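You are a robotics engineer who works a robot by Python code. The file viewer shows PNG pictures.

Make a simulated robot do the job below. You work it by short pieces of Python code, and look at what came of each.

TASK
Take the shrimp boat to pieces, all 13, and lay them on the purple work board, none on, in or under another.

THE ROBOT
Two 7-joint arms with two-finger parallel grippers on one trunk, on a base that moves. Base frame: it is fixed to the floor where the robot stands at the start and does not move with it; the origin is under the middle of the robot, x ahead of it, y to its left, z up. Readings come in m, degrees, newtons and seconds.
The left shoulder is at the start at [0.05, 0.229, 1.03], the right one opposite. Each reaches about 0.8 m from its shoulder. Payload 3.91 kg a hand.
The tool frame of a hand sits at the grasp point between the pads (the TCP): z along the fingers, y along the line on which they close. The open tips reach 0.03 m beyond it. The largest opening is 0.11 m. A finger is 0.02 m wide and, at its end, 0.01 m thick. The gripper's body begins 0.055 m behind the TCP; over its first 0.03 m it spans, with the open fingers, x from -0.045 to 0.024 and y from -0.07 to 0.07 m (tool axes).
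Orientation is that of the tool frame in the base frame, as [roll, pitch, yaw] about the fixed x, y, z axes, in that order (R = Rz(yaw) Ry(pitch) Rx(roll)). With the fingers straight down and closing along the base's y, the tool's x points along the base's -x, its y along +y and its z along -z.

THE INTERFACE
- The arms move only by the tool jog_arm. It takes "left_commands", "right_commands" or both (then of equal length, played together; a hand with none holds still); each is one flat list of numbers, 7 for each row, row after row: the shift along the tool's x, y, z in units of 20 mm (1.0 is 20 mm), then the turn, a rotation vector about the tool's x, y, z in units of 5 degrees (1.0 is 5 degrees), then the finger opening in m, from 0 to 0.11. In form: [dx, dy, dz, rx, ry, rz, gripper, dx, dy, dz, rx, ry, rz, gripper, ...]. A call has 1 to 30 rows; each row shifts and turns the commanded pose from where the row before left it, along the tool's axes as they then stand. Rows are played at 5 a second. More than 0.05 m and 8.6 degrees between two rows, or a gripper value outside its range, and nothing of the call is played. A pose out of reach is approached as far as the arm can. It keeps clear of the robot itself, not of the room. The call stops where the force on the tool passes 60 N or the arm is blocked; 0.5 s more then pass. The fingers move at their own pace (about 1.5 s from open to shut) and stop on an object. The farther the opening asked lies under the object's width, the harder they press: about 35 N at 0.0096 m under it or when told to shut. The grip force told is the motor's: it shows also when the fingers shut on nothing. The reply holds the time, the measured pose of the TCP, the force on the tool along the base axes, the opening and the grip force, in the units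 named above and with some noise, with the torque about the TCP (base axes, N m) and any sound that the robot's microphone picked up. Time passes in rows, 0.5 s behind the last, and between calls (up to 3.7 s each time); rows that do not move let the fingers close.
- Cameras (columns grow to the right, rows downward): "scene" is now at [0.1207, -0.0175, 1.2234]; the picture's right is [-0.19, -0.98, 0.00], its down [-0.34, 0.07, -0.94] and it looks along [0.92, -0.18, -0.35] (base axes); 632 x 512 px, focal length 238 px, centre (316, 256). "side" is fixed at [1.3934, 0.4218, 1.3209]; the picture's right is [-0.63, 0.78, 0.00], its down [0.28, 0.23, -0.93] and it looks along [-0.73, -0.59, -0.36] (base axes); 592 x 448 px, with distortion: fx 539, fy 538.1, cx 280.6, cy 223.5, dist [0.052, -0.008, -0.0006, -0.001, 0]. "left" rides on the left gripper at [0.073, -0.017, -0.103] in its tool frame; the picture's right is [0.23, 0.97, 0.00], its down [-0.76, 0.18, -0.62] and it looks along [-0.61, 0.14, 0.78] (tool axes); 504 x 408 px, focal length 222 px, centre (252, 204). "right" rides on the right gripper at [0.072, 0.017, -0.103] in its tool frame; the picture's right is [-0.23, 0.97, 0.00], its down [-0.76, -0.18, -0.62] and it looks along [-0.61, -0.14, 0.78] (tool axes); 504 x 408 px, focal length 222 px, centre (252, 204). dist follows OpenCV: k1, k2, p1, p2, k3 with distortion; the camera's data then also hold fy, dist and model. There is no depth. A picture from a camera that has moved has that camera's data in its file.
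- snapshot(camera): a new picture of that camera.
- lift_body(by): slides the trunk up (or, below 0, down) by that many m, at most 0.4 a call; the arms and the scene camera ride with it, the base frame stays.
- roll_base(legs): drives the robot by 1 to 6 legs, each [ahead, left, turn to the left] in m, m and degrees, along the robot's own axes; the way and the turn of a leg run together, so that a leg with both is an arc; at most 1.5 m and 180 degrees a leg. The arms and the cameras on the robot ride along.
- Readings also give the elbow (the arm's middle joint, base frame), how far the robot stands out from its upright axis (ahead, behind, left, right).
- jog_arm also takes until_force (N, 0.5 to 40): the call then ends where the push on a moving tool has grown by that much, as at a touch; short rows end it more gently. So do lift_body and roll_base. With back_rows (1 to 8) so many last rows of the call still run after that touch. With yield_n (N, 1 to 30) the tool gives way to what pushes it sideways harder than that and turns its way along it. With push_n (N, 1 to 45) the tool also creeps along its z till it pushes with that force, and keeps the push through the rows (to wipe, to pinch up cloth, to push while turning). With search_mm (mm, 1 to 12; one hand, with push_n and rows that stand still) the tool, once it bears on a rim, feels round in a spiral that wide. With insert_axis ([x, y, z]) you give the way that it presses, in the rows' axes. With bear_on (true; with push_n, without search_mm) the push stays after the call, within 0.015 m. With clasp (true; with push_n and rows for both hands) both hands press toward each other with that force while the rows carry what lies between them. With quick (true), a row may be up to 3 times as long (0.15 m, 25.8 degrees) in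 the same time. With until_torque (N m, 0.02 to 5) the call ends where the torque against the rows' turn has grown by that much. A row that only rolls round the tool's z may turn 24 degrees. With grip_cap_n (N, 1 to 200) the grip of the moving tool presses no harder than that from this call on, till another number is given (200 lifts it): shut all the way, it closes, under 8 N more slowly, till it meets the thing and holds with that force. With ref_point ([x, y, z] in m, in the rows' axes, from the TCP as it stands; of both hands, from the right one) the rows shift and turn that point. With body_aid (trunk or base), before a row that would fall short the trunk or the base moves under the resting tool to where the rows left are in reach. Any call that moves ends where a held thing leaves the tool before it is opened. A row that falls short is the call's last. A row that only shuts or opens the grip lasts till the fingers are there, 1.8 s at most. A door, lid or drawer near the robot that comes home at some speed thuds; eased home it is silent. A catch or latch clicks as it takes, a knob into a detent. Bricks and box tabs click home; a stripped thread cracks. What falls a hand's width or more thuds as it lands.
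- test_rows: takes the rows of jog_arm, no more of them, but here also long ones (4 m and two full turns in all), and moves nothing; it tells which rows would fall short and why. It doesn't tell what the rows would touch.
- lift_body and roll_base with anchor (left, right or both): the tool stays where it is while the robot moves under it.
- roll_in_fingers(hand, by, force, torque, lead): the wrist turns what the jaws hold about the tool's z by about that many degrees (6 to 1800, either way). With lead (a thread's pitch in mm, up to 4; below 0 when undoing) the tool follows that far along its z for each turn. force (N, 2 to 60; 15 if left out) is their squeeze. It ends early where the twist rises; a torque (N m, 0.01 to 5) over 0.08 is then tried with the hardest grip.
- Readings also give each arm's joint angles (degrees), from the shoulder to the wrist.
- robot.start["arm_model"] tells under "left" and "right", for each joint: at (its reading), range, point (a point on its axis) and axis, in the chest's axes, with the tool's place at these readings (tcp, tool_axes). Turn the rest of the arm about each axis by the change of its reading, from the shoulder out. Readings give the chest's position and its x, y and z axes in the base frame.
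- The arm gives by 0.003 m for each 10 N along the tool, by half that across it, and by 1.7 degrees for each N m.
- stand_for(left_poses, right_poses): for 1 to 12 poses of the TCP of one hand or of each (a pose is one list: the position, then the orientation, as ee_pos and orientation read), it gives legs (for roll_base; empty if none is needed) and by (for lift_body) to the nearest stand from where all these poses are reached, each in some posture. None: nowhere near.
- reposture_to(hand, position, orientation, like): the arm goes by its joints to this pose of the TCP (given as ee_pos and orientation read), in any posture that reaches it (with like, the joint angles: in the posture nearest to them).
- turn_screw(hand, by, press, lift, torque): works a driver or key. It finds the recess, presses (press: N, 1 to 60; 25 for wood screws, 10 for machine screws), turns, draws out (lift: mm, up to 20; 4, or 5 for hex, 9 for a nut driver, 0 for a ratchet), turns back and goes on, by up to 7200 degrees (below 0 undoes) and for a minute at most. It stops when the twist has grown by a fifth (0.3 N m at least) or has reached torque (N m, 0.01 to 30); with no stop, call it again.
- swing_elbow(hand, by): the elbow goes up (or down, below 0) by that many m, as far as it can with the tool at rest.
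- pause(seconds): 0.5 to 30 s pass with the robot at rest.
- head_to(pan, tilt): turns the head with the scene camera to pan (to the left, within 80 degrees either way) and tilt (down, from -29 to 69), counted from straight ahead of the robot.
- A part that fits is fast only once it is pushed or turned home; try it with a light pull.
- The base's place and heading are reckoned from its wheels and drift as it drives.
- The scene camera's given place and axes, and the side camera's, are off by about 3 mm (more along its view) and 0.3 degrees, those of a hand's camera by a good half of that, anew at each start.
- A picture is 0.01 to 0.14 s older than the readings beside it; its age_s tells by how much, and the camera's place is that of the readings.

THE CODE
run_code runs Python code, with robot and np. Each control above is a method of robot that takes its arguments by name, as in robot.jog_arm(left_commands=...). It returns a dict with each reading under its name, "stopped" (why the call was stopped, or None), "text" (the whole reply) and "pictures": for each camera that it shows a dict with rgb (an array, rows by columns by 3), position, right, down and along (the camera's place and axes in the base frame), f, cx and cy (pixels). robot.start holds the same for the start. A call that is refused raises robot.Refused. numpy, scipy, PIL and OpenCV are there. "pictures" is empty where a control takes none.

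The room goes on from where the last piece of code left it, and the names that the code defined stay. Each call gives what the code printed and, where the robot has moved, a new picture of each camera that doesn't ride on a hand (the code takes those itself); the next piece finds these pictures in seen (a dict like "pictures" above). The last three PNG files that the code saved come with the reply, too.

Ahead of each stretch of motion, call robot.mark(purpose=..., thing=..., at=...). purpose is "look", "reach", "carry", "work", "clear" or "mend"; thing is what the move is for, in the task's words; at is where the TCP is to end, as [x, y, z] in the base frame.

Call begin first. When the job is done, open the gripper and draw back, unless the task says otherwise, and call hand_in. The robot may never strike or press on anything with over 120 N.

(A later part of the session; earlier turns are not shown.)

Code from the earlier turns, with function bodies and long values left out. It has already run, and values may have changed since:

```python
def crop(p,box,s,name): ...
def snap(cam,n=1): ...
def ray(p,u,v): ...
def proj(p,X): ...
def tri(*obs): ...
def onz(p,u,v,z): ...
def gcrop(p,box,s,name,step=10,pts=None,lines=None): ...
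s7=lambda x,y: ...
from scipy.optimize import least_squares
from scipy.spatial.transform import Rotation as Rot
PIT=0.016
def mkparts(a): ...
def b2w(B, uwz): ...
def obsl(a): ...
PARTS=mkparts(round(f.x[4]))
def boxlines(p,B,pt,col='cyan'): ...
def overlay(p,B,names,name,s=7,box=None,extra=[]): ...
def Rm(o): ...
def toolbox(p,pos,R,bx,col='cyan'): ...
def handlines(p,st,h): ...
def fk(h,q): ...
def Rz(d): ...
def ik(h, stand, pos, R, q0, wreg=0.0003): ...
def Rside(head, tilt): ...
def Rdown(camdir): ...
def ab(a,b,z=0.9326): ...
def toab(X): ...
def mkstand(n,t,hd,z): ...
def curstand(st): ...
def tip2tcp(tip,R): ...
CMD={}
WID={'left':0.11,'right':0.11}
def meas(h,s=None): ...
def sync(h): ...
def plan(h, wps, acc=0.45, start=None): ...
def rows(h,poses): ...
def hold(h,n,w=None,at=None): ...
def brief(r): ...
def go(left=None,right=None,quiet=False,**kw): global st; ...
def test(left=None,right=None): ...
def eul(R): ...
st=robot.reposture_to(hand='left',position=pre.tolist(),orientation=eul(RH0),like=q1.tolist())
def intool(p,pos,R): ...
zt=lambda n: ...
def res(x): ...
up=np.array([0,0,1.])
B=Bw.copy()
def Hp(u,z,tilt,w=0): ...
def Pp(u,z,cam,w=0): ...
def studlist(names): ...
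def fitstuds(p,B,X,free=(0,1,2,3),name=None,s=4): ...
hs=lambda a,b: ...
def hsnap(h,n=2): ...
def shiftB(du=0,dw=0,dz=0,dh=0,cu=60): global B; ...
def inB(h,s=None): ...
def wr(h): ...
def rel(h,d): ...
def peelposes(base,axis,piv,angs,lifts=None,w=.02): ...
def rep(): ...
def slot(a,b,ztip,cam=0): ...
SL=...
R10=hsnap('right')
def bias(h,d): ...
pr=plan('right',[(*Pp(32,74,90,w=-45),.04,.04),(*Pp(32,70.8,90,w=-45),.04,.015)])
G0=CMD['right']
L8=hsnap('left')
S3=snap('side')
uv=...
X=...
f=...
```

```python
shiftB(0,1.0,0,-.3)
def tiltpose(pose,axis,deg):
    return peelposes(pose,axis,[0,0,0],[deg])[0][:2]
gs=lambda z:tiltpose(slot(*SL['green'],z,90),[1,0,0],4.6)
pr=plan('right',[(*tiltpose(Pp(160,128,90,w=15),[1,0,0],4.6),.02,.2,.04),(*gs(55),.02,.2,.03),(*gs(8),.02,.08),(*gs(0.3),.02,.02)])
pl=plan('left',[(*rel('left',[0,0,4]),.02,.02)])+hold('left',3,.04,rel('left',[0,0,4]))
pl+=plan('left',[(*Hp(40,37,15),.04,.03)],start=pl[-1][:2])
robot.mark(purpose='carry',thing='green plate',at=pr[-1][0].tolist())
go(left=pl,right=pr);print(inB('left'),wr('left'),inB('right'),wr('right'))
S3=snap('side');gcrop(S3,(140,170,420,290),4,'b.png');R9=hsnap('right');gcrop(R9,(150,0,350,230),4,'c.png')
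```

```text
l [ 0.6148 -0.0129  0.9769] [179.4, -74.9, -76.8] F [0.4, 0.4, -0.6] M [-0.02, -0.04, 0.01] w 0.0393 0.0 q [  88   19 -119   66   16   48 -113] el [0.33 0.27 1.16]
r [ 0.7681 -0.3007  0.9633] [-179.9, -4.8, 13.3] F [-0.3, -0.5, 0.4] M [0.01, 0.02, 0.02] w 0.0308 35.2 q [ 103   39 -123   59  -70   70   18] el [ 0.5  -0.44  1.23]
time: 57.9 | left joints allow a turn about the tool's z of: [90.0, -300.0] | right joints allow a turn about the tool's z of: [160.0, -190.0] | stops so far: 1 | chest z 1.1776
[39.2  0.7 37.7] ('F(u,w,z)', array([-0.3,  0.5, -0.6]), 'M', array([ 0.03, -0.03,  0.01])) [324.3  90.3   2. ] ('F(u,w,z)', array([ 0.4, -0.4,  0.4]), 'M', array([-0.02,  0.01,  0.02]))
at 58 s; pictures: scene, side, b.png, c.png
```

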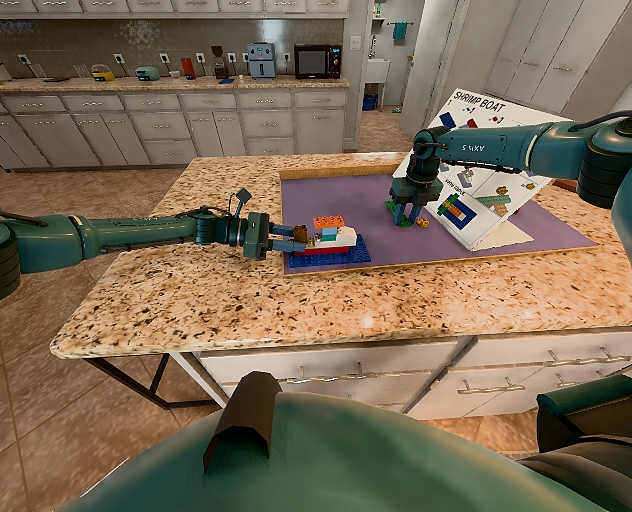

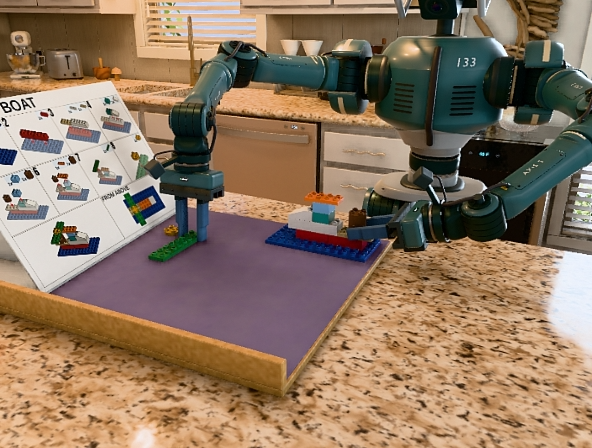

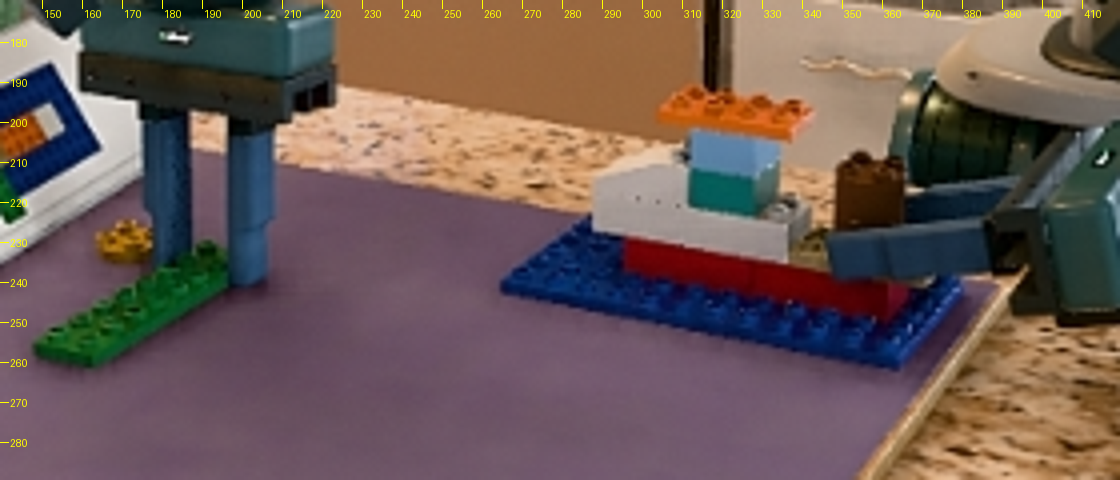

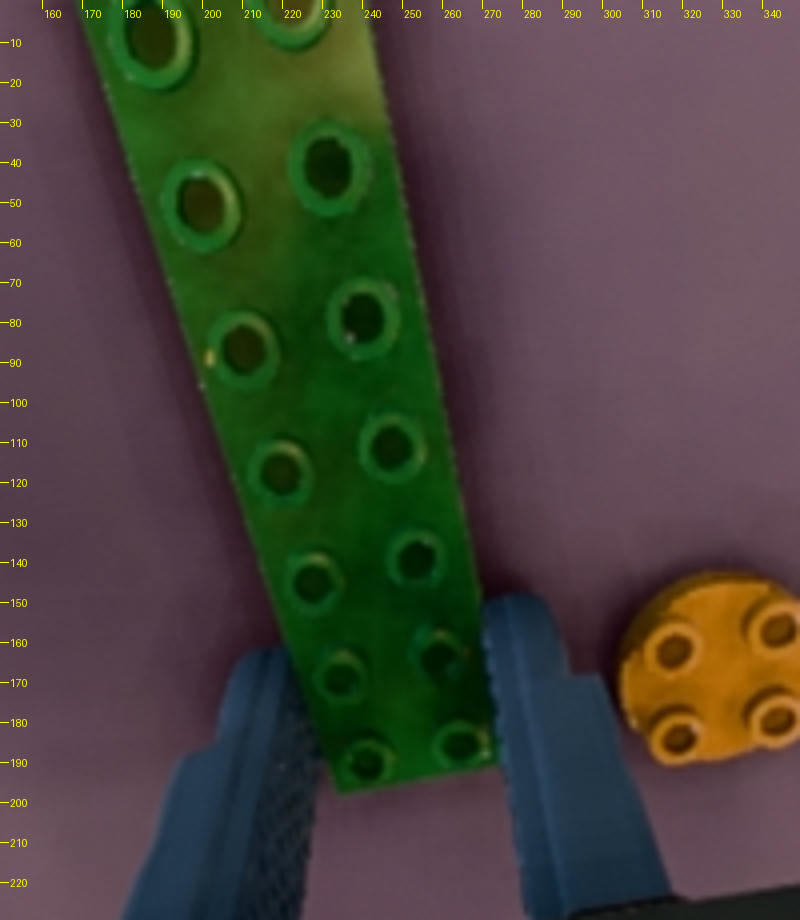

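```python
def release(thing,dz,wopen,left=None):
    robot.mark(purpose='clear',thing=thing,at=(CMD['right'][0]+.04*up).tolist())
    pr=[(*rel('right',[0,0,-dz]),WID['right'])] if dz>0.3 else []
    pr+=hold('right',1,wopen,pr[-1] if pr else None)
    go(right=pr,left=left,quiet=True);print('released at',inB('right'),wr('right'))
release('green plate',1.6,.039,left=hold('left',1,.02))
pr=plan('right',[(*rel('right',[0,0,45]),.04,.15,.022),(*Pp(150,130,35,w=15),.044,.22,.05),(*Pp(32,118,0),.044,.2,.02),(*Pp(32,80,0),.044,.1)])
robot.mark(purpose='reach',thing='upper brown mast brick',at=Pp(32,55,0)[0].tolist())
go(right=pr,left=plan('left',[(*rel('left',[0,0,-5]),.02,.01)]));print(inB('left'),wr('left'),inB('right'))
R10=hsnap('right');BR=fitstuds(R10,B,studlist([('brown2',hs(1,3),[-.5,.5]),('orange',hs(4,8),[-.5,.5]),('blue',hs(4,8),[2.5,-2.5])]),name='a.png')
```

```text
released at [321.1  89.4   1.5] ('F(u,w,z)', array([-1.8,  0.4,  3.6]), 'M', array([-0.01, -0.03,  0.01]))
Traceback (most recent call last):
  File "code36", line 10, in <module>
    go(right=pr,left=plan('left',[(*rel('left',[0,0,-5]),.02,.01)]));print(inB('left'),wr('left'),inB('right'))
    ~~^^^^^^^^^^^^^^^^^^^^^^^^^^^^^^^^^^^^^^^^^^^^^^^^^^^^^^^^^^^^^^
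  File "code12", line 49, in go
    st=robot.jog_arm(**{h+'_commands':rows(h,D[h][k:k+30]) for h in D},**kw)
Refused: row 4 steps farther than a row can; nothing moved
at 59 s; pictures: scene, side
```

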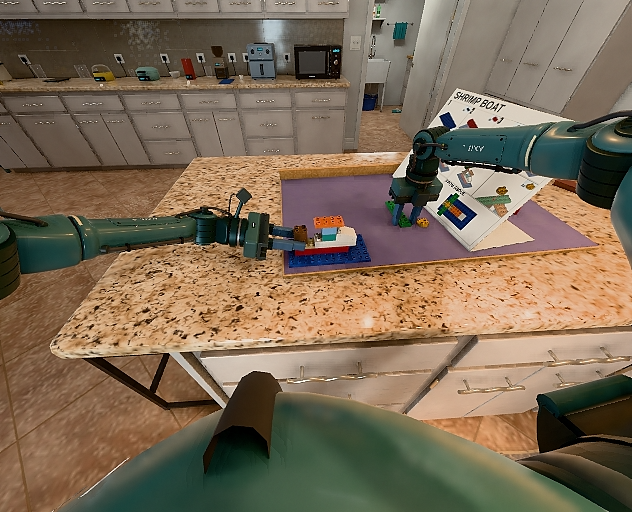

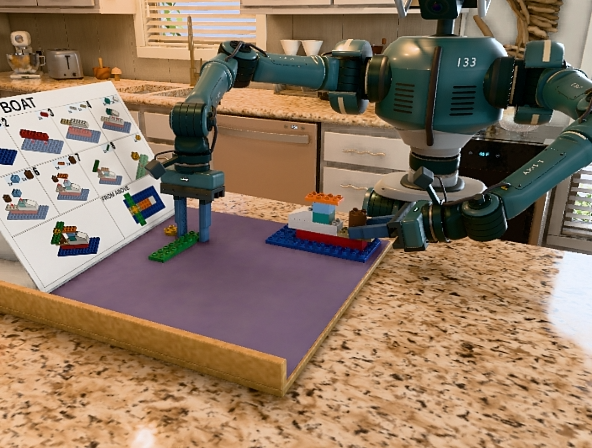

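```python
pr=plan('right',[(*rel('right',[0,0,45]),.04,.15,.022),(*Pp(150,130,35,w=15),.044,.195,.05),(*Pp(32,118,0),.044,.195,.02),(*Pp(32,80,0),.044,.1)])
go(right=pr,left=plan('left',[(*rel('left',[0,0,-5]),.02,.01)]));print(inB('left'),wr('left'),inB('right'))
R10=hsnap('right');BR=fitstuds(R10,B,studlist([('brown2',hs(1,3),[-.5,.5]),('orange',hs(4,8),[-.5,.5]),('blue',hs(4,8),[2.5,-2.5])]),name='a.png')
```

```text
l [ 0.6144 -0.0125  0.9768] [179.6, -75.3, -77.0] F [-0.6, -0.1, 10.0] M [-0.05, 0.07, -0.03] w 0.0307 35.3 q [  88   19 -119   65   16   49 -113] el [0.33 0.27 1.16]
r [ 0.6186 -0.0335  1.0431] [-179.7, -0.2, -77.2] F [0.3, -0.7, -1.0] M [0.01, -0.01, 0.01] w 0.0434 0.1 q [ 118    9 -127   72  -52   72  142] el [ 0.48 -0.29  1.31]
time: 62.9 | left joints allow a turn about the tool's z of: [90.0, -300.0] | right joints allow a turn about the tool's z of: [40.0, -320.0] | stops so far: 1 | chest z 1.1769
[38.7  0.4 37.8] ('F(u,w,z)', array([-0. , -0.6, 10. ]), 'M', array([-0.08, -0.03, -0.03])) [31.2  0.1 81.7]
fit [  0.6114  -0.0027   0.9318 -77.6434] shift u,w,z mm [-0.5 -0.7  0.4] dhead -0.19 score 0.55
at 63 s; pictures: scene, side, a.png
```

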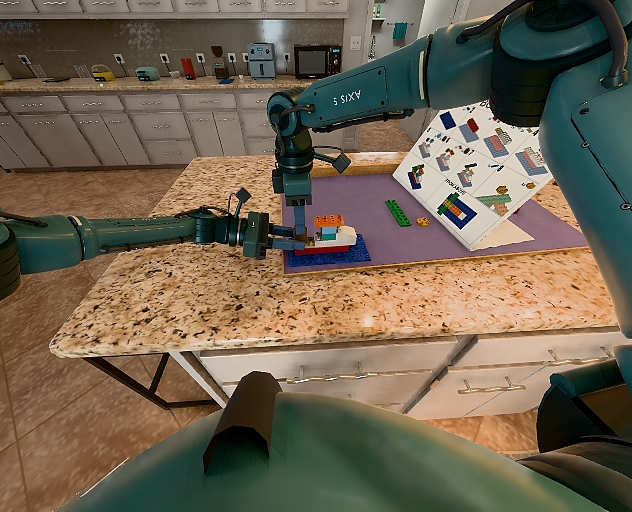

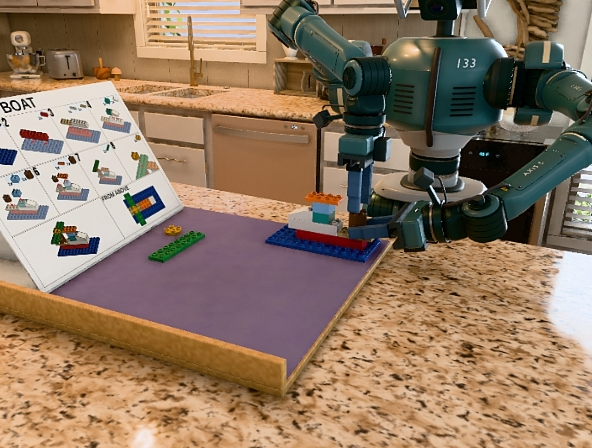

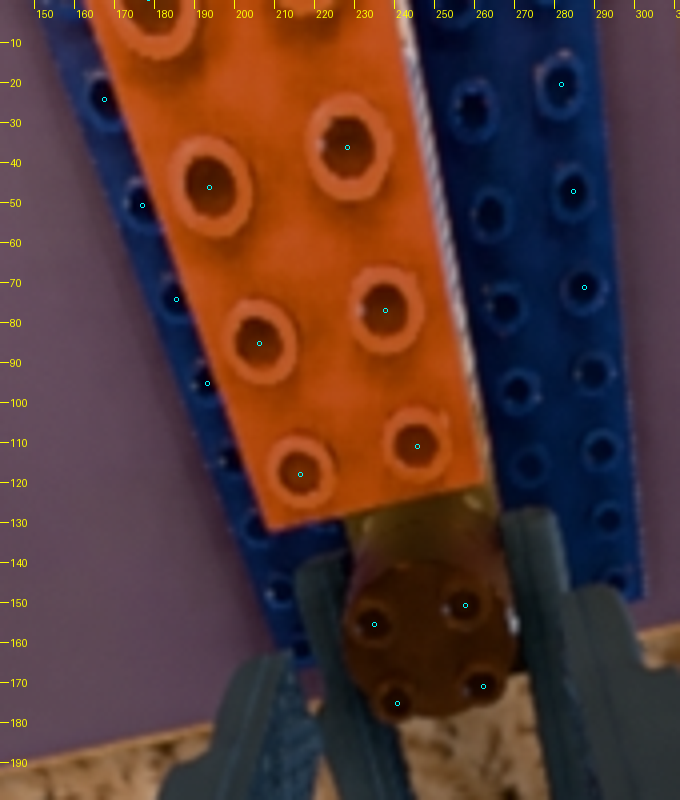

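```python
POFF=Rz(B[3])@[0,-.0005,0]
def grip(thing,u,z,w=0,wopen=.042,slow=6):
    global G0
    robot.mark(purpose='reach',thing=thing,at=Pp(u,z,0,w)[0].tolist())
    pr=plan('right',[(*Pp(u,z+slow,0,w),wopen,.08),(*Pp(u,z,0,w),wopen,.025)])
    go(right=pr+hold('right',1,.02,pr[-1]),quiet=True);G0=CMD['right'];rep()
def popped(): return 'pop' in st['text']
def peel(thing,piv,angs=(1.5,3,4.5),lifts=(.3,.6,1),axis=(1,0,0)):
    robot.mark(purpose='work',thing=thing,at=(G0[0]+.01*up).tolist())
    go(right=peelposes(G0,axis,piv,angs,lifts),quiet=True);rep();return popped()
def liftoff(piv,a0,h,axis=(1,0,0)):
    ls=[x for x in(3,7,13,22,33,45,58) if x<h-5]+[h];an=[a0*.9,a0*.7,a0*.4,a0*.15]+[0]*9
    go(right=peelposes(G0,axis,piv,an[:len(ls)],ls),quiet=True);rep()
def look(box=(270,150,410,270)):
    global Lp,Sp
    Lp=hsnap('left',1);Sp=snap('side');gcrop(Lp,(120,30,400,260),3.5,'a.png');gcrop(Sp,box,7,'b.png')
grip('upper brown mast brick',32,56)
if peel('upper brown mast brick',[0,-16,-4.8]): liftoff([0,-16,-4.8],4.5,22)
look()
```

```text
H [38.7  0.4 37.8] F(u,w,z) [-0.4 -0.8 10.6] M [-0.1  -0.06  0.  ] 
  P [32.6  0.1 57.9] F(u,w,z) [-0.1 -0.4 -0.6] M [ 0.01  0.07 -0.02] rot [-0.1 -0.1  0.1] w 0.0302 []
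  H [38.8  0.4 37.8] F(u,w,z) [-0.2 -0.5 10.2] M [ 0.02 -0.09 -0.09] 
  P [33.   0.1 58.6] F(u,w,z) [-0.2  1.5 -1.8] M [-0.09  0.02  0.03] rot [ 4.5 -0.2  0.2] w 0.0302 ['heard: pop']
  H [38.9  0.5 37.8] F(u,w,z) [-1.3 -1.7 10.4] M [-0.11 -0.09 -0.05] 
  P [33.3  1.3 78.6] F(u,w,z) [-0.7 -0.7  0.3] M [ 0.02  0.01 -0.02] rot [0.8 0.  0.1] w 0.0302 []
at 67 s; pictures: scene, side, a.png, b.png
```

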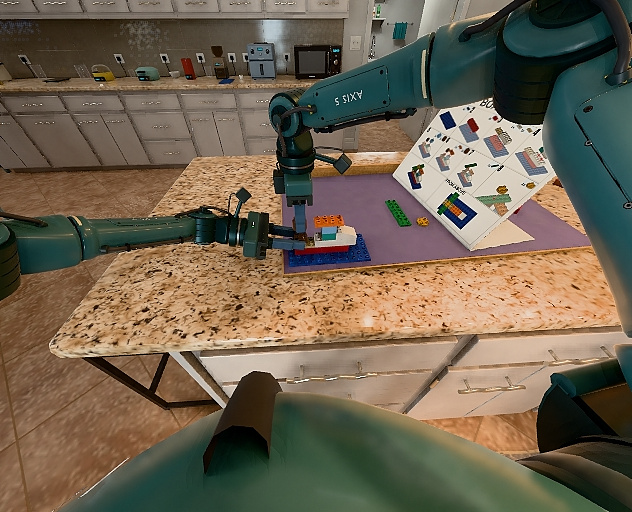

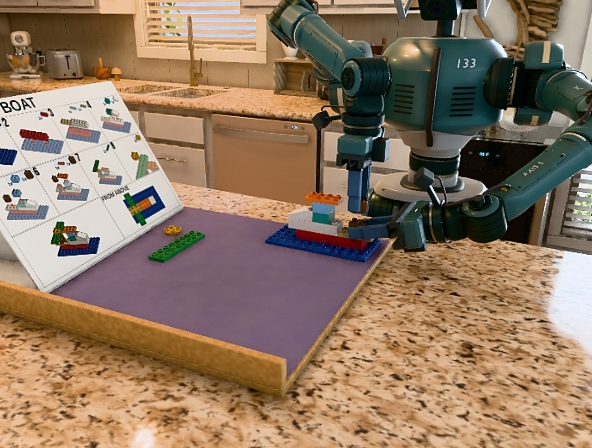

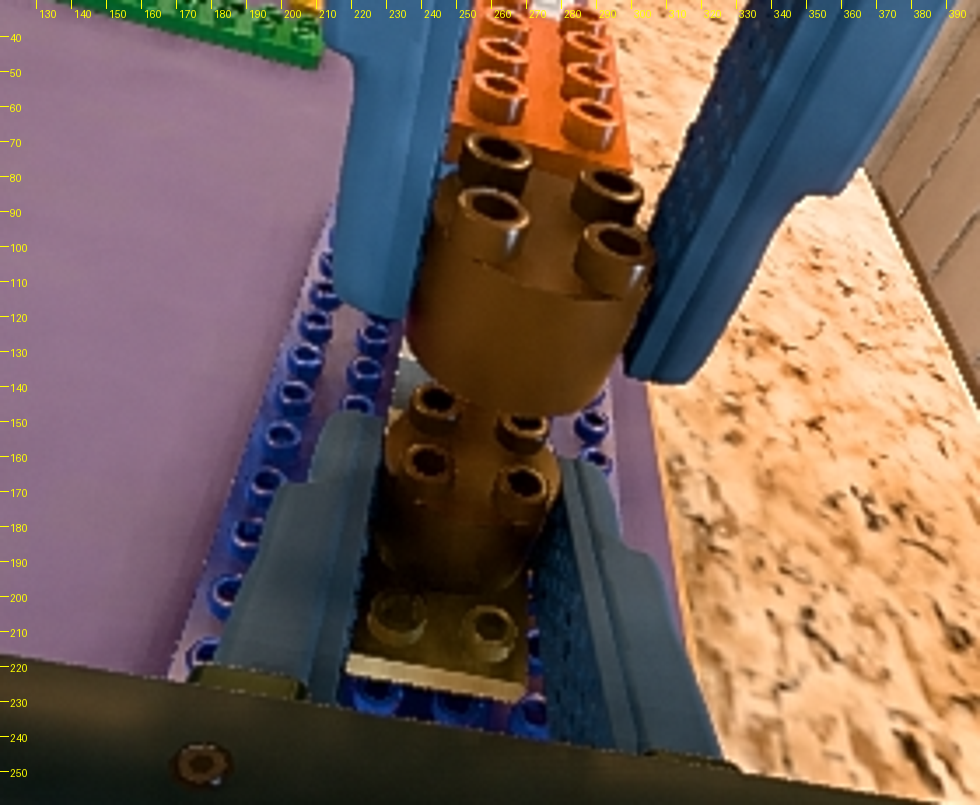

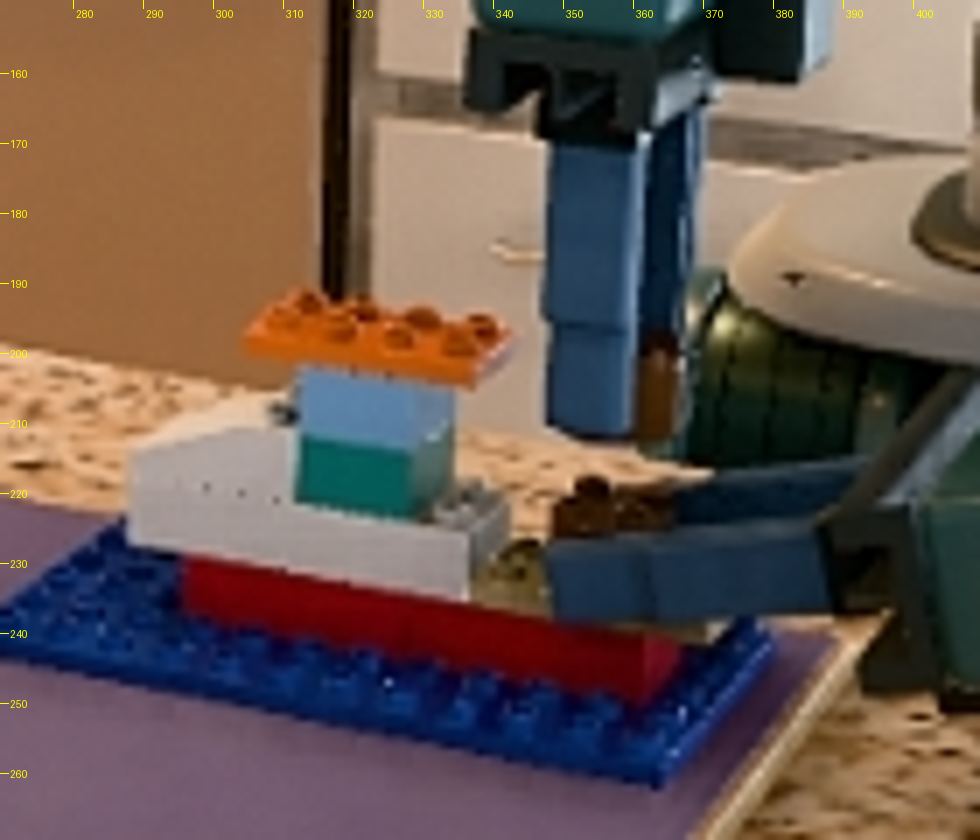

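```python
def carry(thing,key,off,via,left=None,zc=45):
    s=lambda z:slot(*SL[key],z+off)
    pr=plan('right',[(*v,.02,.18,.02) for v in via]+[(*s(zc),.02,.195,.025),(*s(7),.02,.08),(*s(-1.2),.02,.025)])
    robot.mark(purpose='carry',thing=thing,at=pr[-1][0].tolist())
    go(left=left,right=pr,quiet=True);print('H',inB('left'),*wr('left'),'\nP',inB('right'),*wr('right'),'want z',off,'q',st['right_joint angles'],st['right_elbow'])
    return inB('right')[2]-off
def regrip(wps,unload=4,wopen=.04):
    pl=plan('left',[(*rel('left',[0,0,unload]),WID['left'],.02)]);pl+=hold('left',3,wopen,pl[-1])
    return pl+plan('left',wps,start=pl[-1][:2])
pl=hold('left',1)+regrip([(*Hp(16,24.5,22),.04,.05)])
e=carry('upper brown mast brick','brown2',6.7,[Pp(38,92,0,w=58)],left=pl)
Cp=snap('scene');Sp=snap('side')
HB_=[(-.025,.025,-.058,.058,-.105,-.055),(-.045,-.025,-.017,.017,-.095,-.055)]
def camlines(p,h):
    pos,R=meas(h);c=np.array([.073,-.017 if h=='left' else .017,-.103]);s=1 if h=='left' else -1
    A=np.array([[.23*s,.97,0],[-.76,.18*s,-.62],[-.61,.14*s,.78]]).T
    return toolbox(p,pos+R@c,R@A,(-.017,.017,-.017,.017,-.028,0))+sum([toolbox(p,pos,R,b,'yellow') for b in HB_],[])
gcrop(Cp,(190,170,320,275),8,'a.png',lines=camlines(Cp,'left'));gcrop(Sp,(130,100,270,260),6,'b.png',lines=camlines(Sp,'right'));gcrop(Sp,(340,140,480,270),7,'c.png',lines=camlines(Sp,'left'))
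```

```text
H [15.4  0.4 24.8] F(u,w,z) [-0.1 -0.5 -0.8] M [0.03 0.   0.  ] 
P [274.9  81.3   6.9] F(u,w,z) [0.4 0.  0.2] M [0.02 0.02 0.02] want z 6.7 q [104.7, 32.6, -126.0, 57.6, -63.9, 74.1, 111.6] [0.5031, -0.4044, 1.2314]
at 70 s; pictures: scene, side, a.png, b.png, c.png
```

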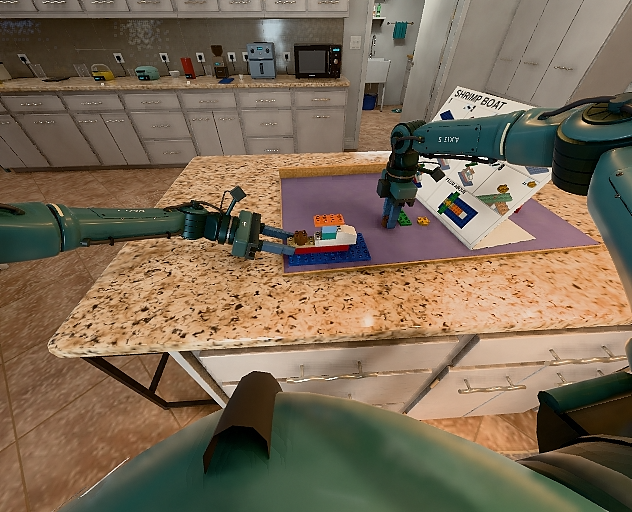

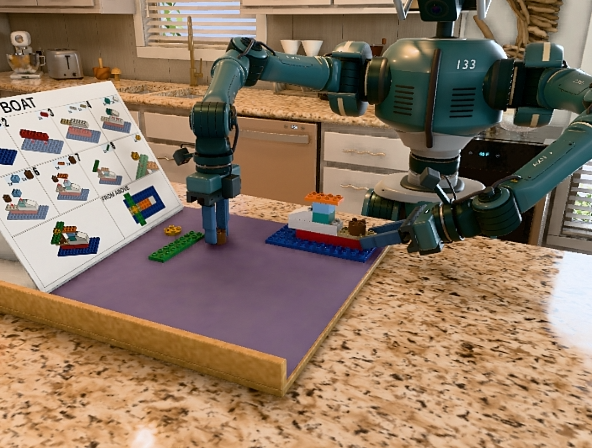

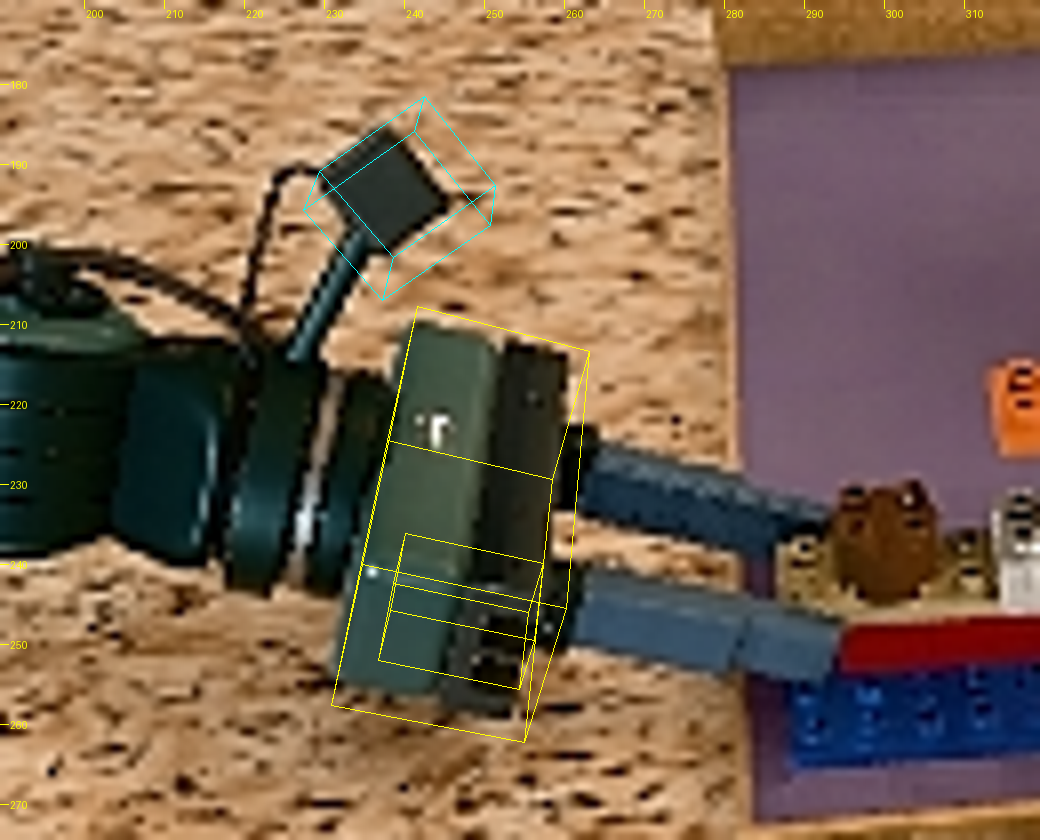

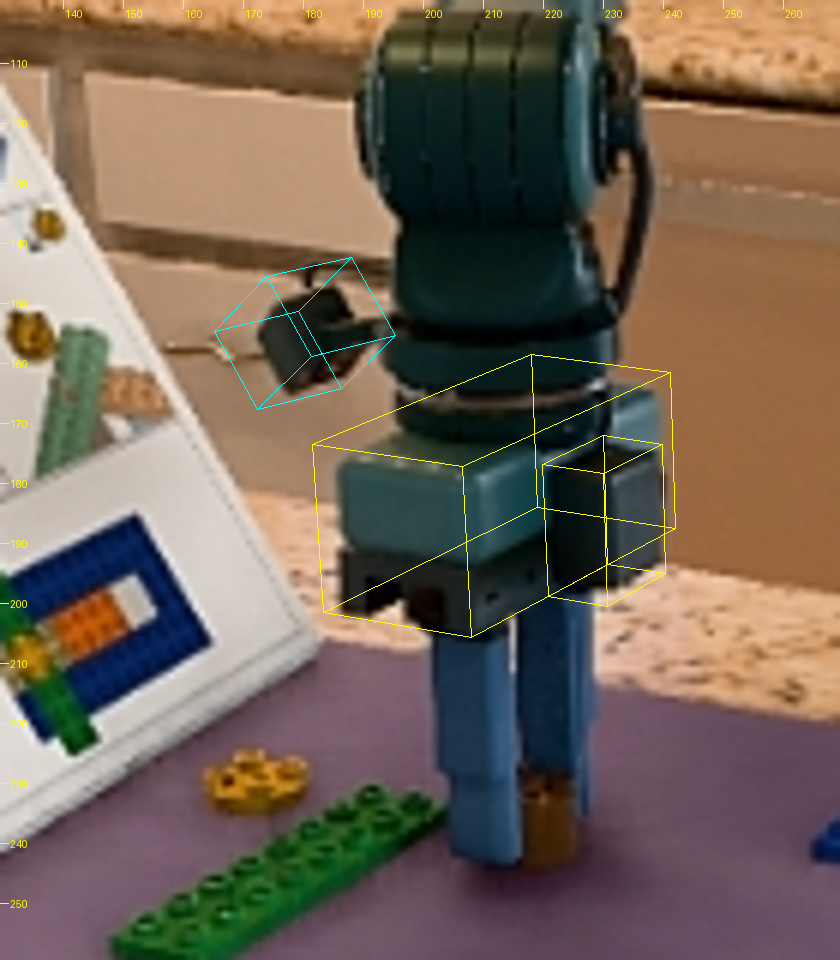

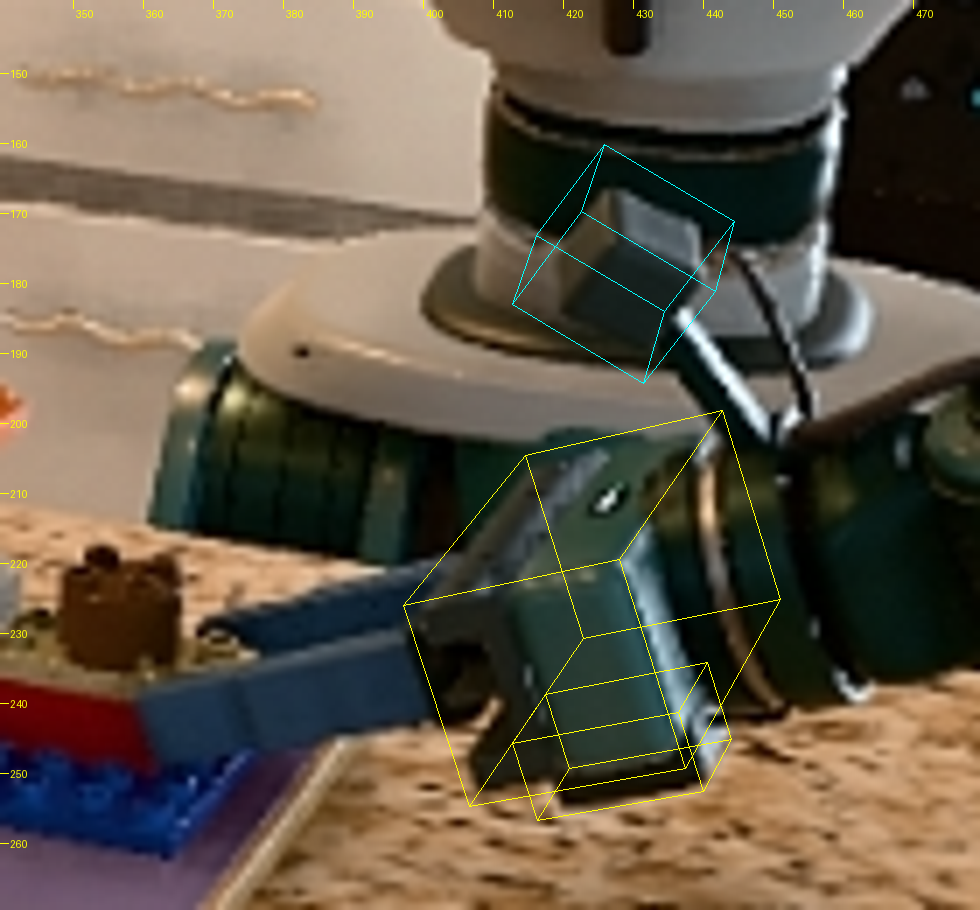

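```python
from scipy.spatial import cKDTree
def boxpts(b,d=.004):
    g=[np.linspace(b[2*i],b[2*i+1],max(2,int((b[2*i+1]-b[2*i])/d)+1)) for i in range(3)]
    return np.stack(np.meshgrid(*g,indexing='ij'),-1).reshape(-1,3)
def handpts(h,pose,w,fingers=True):
    s=1 if h=='left' else -1;A=np.array([[.23*s,.97,0],[-.76,.18*s,-.62],[-.61,.14*s,.78]]).T
    P=[boxpts(b) for b in HB_]+[boxpts((-.016,.016,-.016,.016,-.028,0))@A.T+[.073,-.017*s,-.103]]
    c=boxpts((-.04,.04,-.04,.04,-.23,-.105),.005);P.append(c[np.hypot(c[:,0],c[:,1])<=.041])
    if fingers:
        for sg in(-1,1):
            P+=[boxpts((-.01,.01,w/2,w/2+.01,0,.03),.002)*[1,sg,1],boxpts((-.01,.01,w/2,w/2+.015,-.055,0),.002)*[1,sg,1]]
    return np.vstack(P)@pose[1].T+pose[0]
def clr(Hq,Hw,Pq,Pw,names=()):
    a=handpts('left',Hq,Hw);b=handpts('right',Pq,Pw);a0=handpts('left',Hq,Hw,False);b0=handpts('right',Pq,Pw,False)
    o=dict(hands=cKDTree(a).query(b)[0].min(),bodies=cKDTree(a0).query(b0)[0].min(),Hlow=a0[:,2].min()-B[2])
    if names:
        c=b2w(B,np.vstack([boxpts((PARTS[n][0]*PIT,PARTS[n][1]*PIT,PARTS[n][2]*PIT,PARTS[n][3]*PIT,PARTS[n][4],PARTS[n][5]+.004),.002) for n in names]))
        o['Hboat']=cKDTree(a0).query(c)[0].min()
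    return {k:round(float(v)*1000,1) for k,v in o.items()}
print('brown1',clr(Hp(16,24.5,22),.031,Pp(32,38,0),.042))
print('orange',clr(Hp(98,58.5,20),.031,Pp(100,84,0),.042,['tan','white']))
print('ltblue',clr(Hp(96,42,30),.031,Pp(98,69,0),.042,['tan','white']))
print('tan',clr(Hp(46,19.3,27),.07,Pp(46,26.5,0),.042,['tan','blue']))
print('red1',clr(Hp(46,19.3,27),.07,Pp(48,13,0),.042,['red1','blue']))
def fetch(thing,via,u,z,left=None,wopen=.044,w=0):
    pr=plan('right',[(*rel('right',[0,0,42]),WID['right'],.15,.018)]+[(*v,wopen,.195,.03) for v in via]+[(*Pp(u,z,0,w),wopen,.1)])
    robot.mark(purpose='reach',thing=thing,at=pr[-1][0].tolist())
    go(right=pr,left=left,quiet=True);print('H',inB('left'),*wr('left'),st['left_width'],'\nP',inB('right'))
release('upper brown mast brick',e+.3,.041,left=hold('left',1,.02))
fetch('lower brown mast brick',[Pp(150,95,0,w=70),Pp(32,92,0,w=58),Pp(32,85,0)],32,62,left=plan('left',[(*rel('left',[0,0,-3]),.02,.01)]))
R10=hsnap('right');BR=fitstuds(R10,B,studlist([('brown1',hs(1,3),[-.5,.5]),('orange',hs(4,6),[-.5,.5]),('blue',hs(4,8),[-2.5,-1.5])]),name='a.png')
```

```text
brown1 {'hands': 4.8, 'bodies': 51.9, 'Hlow': 14.6}
orange {'hands': 11.2, 'bodies': 42.3, 'Hlow': 45.3, 'Hboat': 9.3}
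ltblue {'hands': 9.4, 'bodies': 19.2, 'Hlow': 45.5, 'Hboat': 9.5}
tan {'hands': 3.5, 'bodies': 24.5, 'Hlow': 17.8, 'Hboat': 36.5}
red1 {'hands': 3.5, 'bodies': 27.9, 'Hlow': 17.8, 'Hboat': 48.1}
released at [275.1  81.3   6.9] ('F(u,w,z)', array([ 0. , -0.3,  0.1]), 'M', array([-0.03, -0.  ,  0.01]))
H [15.5  0.2 24.7] F(u,w,z) [0.4 0.3 3.3] M [-0.09  0.   -0.04] 0.0307 
P [32.7  0.2 63.3]
fit [  0.6116  -0.0034   0.9311 -77.7565] shift u,w,z mm [ 0.1 -0.8 -0.3] dhead -0.31 score 0.49
at 74 s; pictures: scene, side, a.png
```

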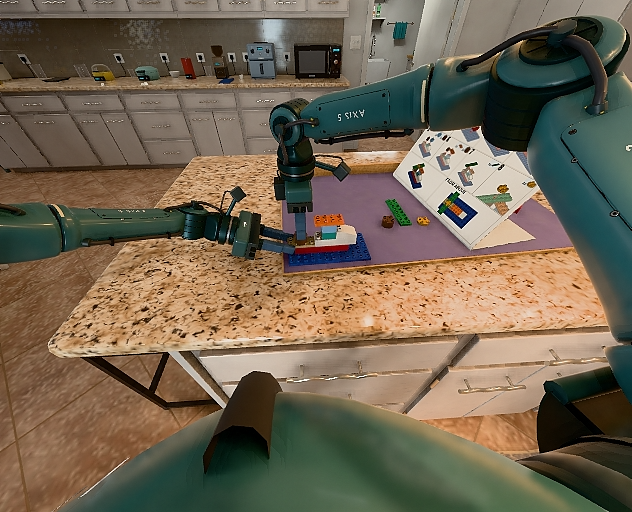

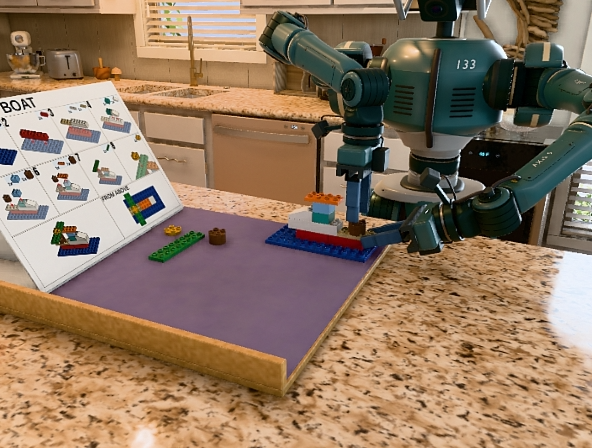

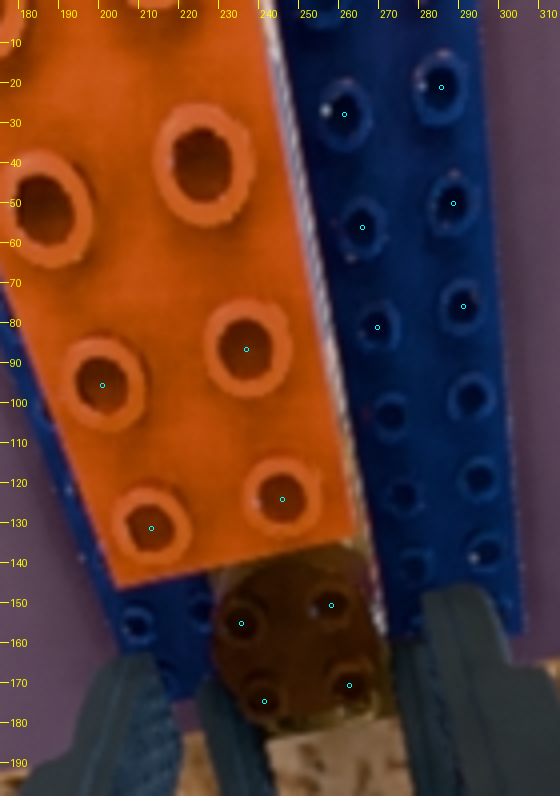

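```python
grip('lower brown mast brick',32,37.5);off=inB('right')[2]-32
if peel('lower brown mast brick',[0,-16,-5.5]): liftoff([0,-16,-5.5],4.5,22)
look();print(off)
```

```text
H [15.5  0.2 24.7] F(u,w,z) [-0.8 -1.2  5.2] M [-0.07 -0.02 -0.03] 
  P [34.3 -0.8 38.3] F(u,w,z) [-0.3  0.5  0.3] M [ 0.    0.   -0.02] rot [ 0.1 -0.1  0.4] w 0.0302 []
  H [15.4  0.3 24.8] F(u,w,z) [-0.8 -2.1  5.6] M [ 0.02 -0.06  0.03] 
  P [34.8 -0.9 38.5] F(u,w,z) [ 2.7  1.7 -2.7] M [-0.07 -0.09  0.  ] rot [4.4 0.  0.1] w 0.0302 ['heard: pop']
  H [15.   0.3 24.7] F(u,w,z) [-1.6 -1.9  5.3] M [ 0.04 -0.23 -0.06] 
  P [33.4 -1.1 60.6] F(u,w,z) [ 0.1 -0.1 -0.1] M [-0.   -0.02  0.  ] rot [0.7 0.  0.1] w 0.0302 []
6.299999999999997
at 79 s; pictures: scene, side, a.png, b.png
```

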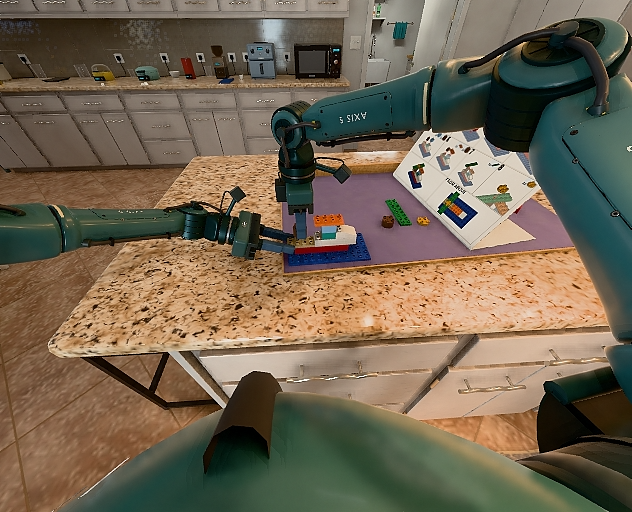

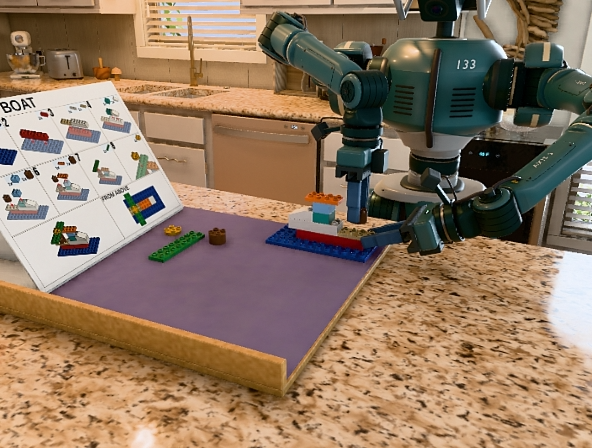

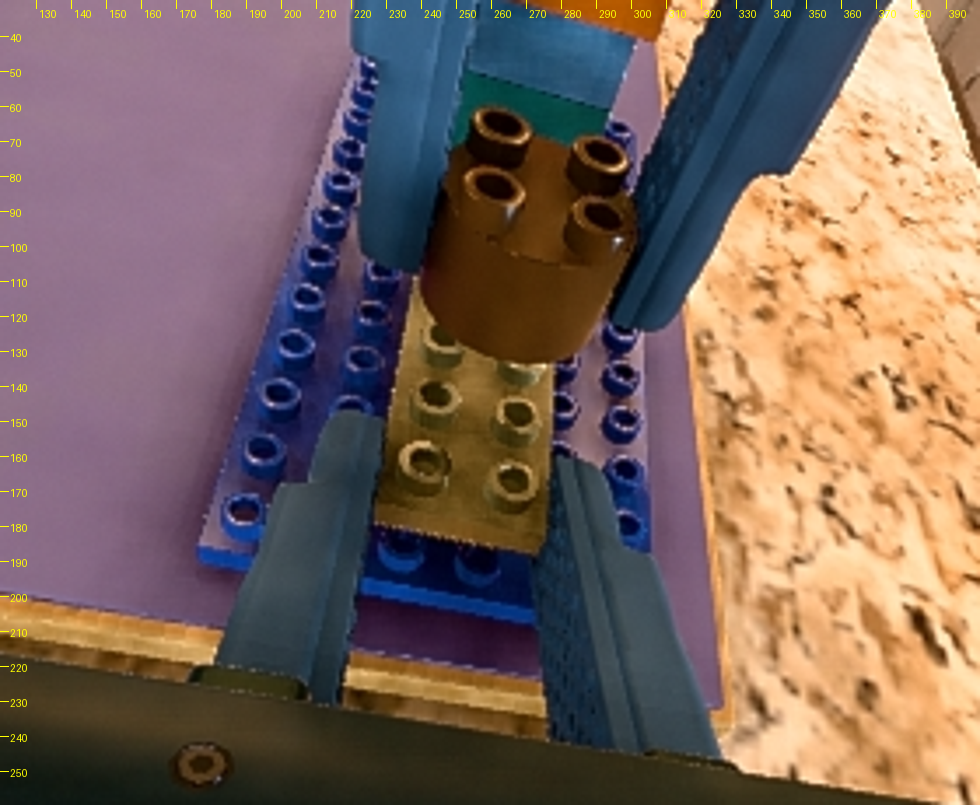

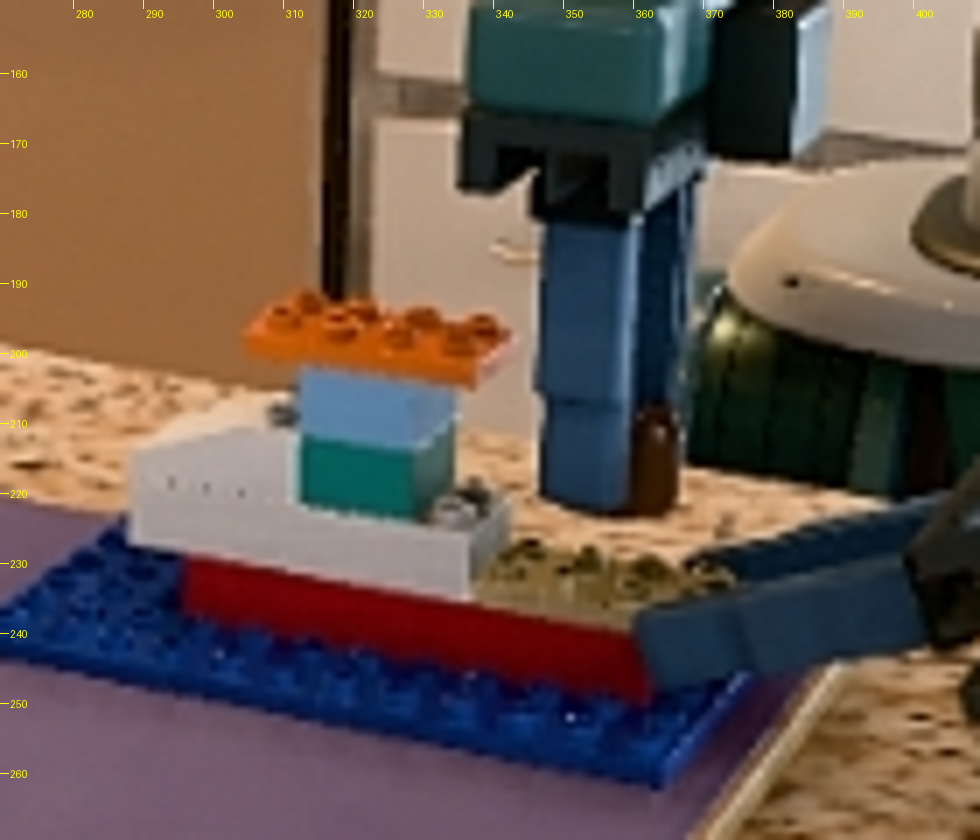

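```python
def pathclr(pl,pr):
    n=max(len(pl),len(pr));o=[]
    for k in range(n):
        a=pl[min(k,len(pl)-1)];b=pr[min(k,len(pr)-1)]
        o.append(clr(a[:2],max(a[2],.031),b[:2],max(b[2],.031))['hands'])
    return o
def carry(thing,key,off,via,left=None,zc=45,need=0):
    s=lambda z:slot(*SL[key],z+off)
    pr=plan('right',[(*v,.02,.18,.02) for v in via]+[(*s(zc),.02,.195,.025),(*s(7),.02,.08),(*s(-1.2),.02,.025)])
    if left:
        c=pathclr(left,pr);print('clearance',c)
        assert min(c[3:])>=need
    robot.mark(purpose='carry',thing=thing,at=pr[-1][0].tolist())
    go(left=left,right=pr,quiet=True);print('H',inB('left'),*wr('left'),'\nP',inB('right'),*wr('right'),'want z',off,'q',st['right_joint angles'],st['right_elbow'])
    return inB('right')[2]-off
shiftB(0,-.4,0,-.2);POFF=Rz(B[3])@[-.001,0,0]
pl=hold('left',2)+regrip([(*Hp(60,52,20),.046,.12,.02),(*Hp(98,58.5,20),.046,.08)],unload=2.5,wopen=.046)
e=carry('lower brown mast brick','brown1',6.3,[Pp(38,80,0,w=60),Pp(120,75,0,w=75)],left=pl,need=15)
look()
```

```text
clearance [30.7, 39.5, 49.1, 66.2, 93.5, 124.7, 149.7, 155.6, 138.5, 120.0, 100.9, 90.6, 89.4]
H [96.5  0.6 59. ] F(u,w,z) [ 0.2  0.1 -0.8] M [-0.01  0.01  0.  ] 
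P [229.1  84.3   6. ] F(u,w,z) [-0.6  0.6 -0.6] M [-0.   -0.01  0.02] want z 6.3 q [102.9, 28.4, -122.3, 57.5, -65.9, 75.0, 117.0] [0.507, -0.381, 1.2289]
at 82 s; pictures: scene, side, a.png, b.png
```

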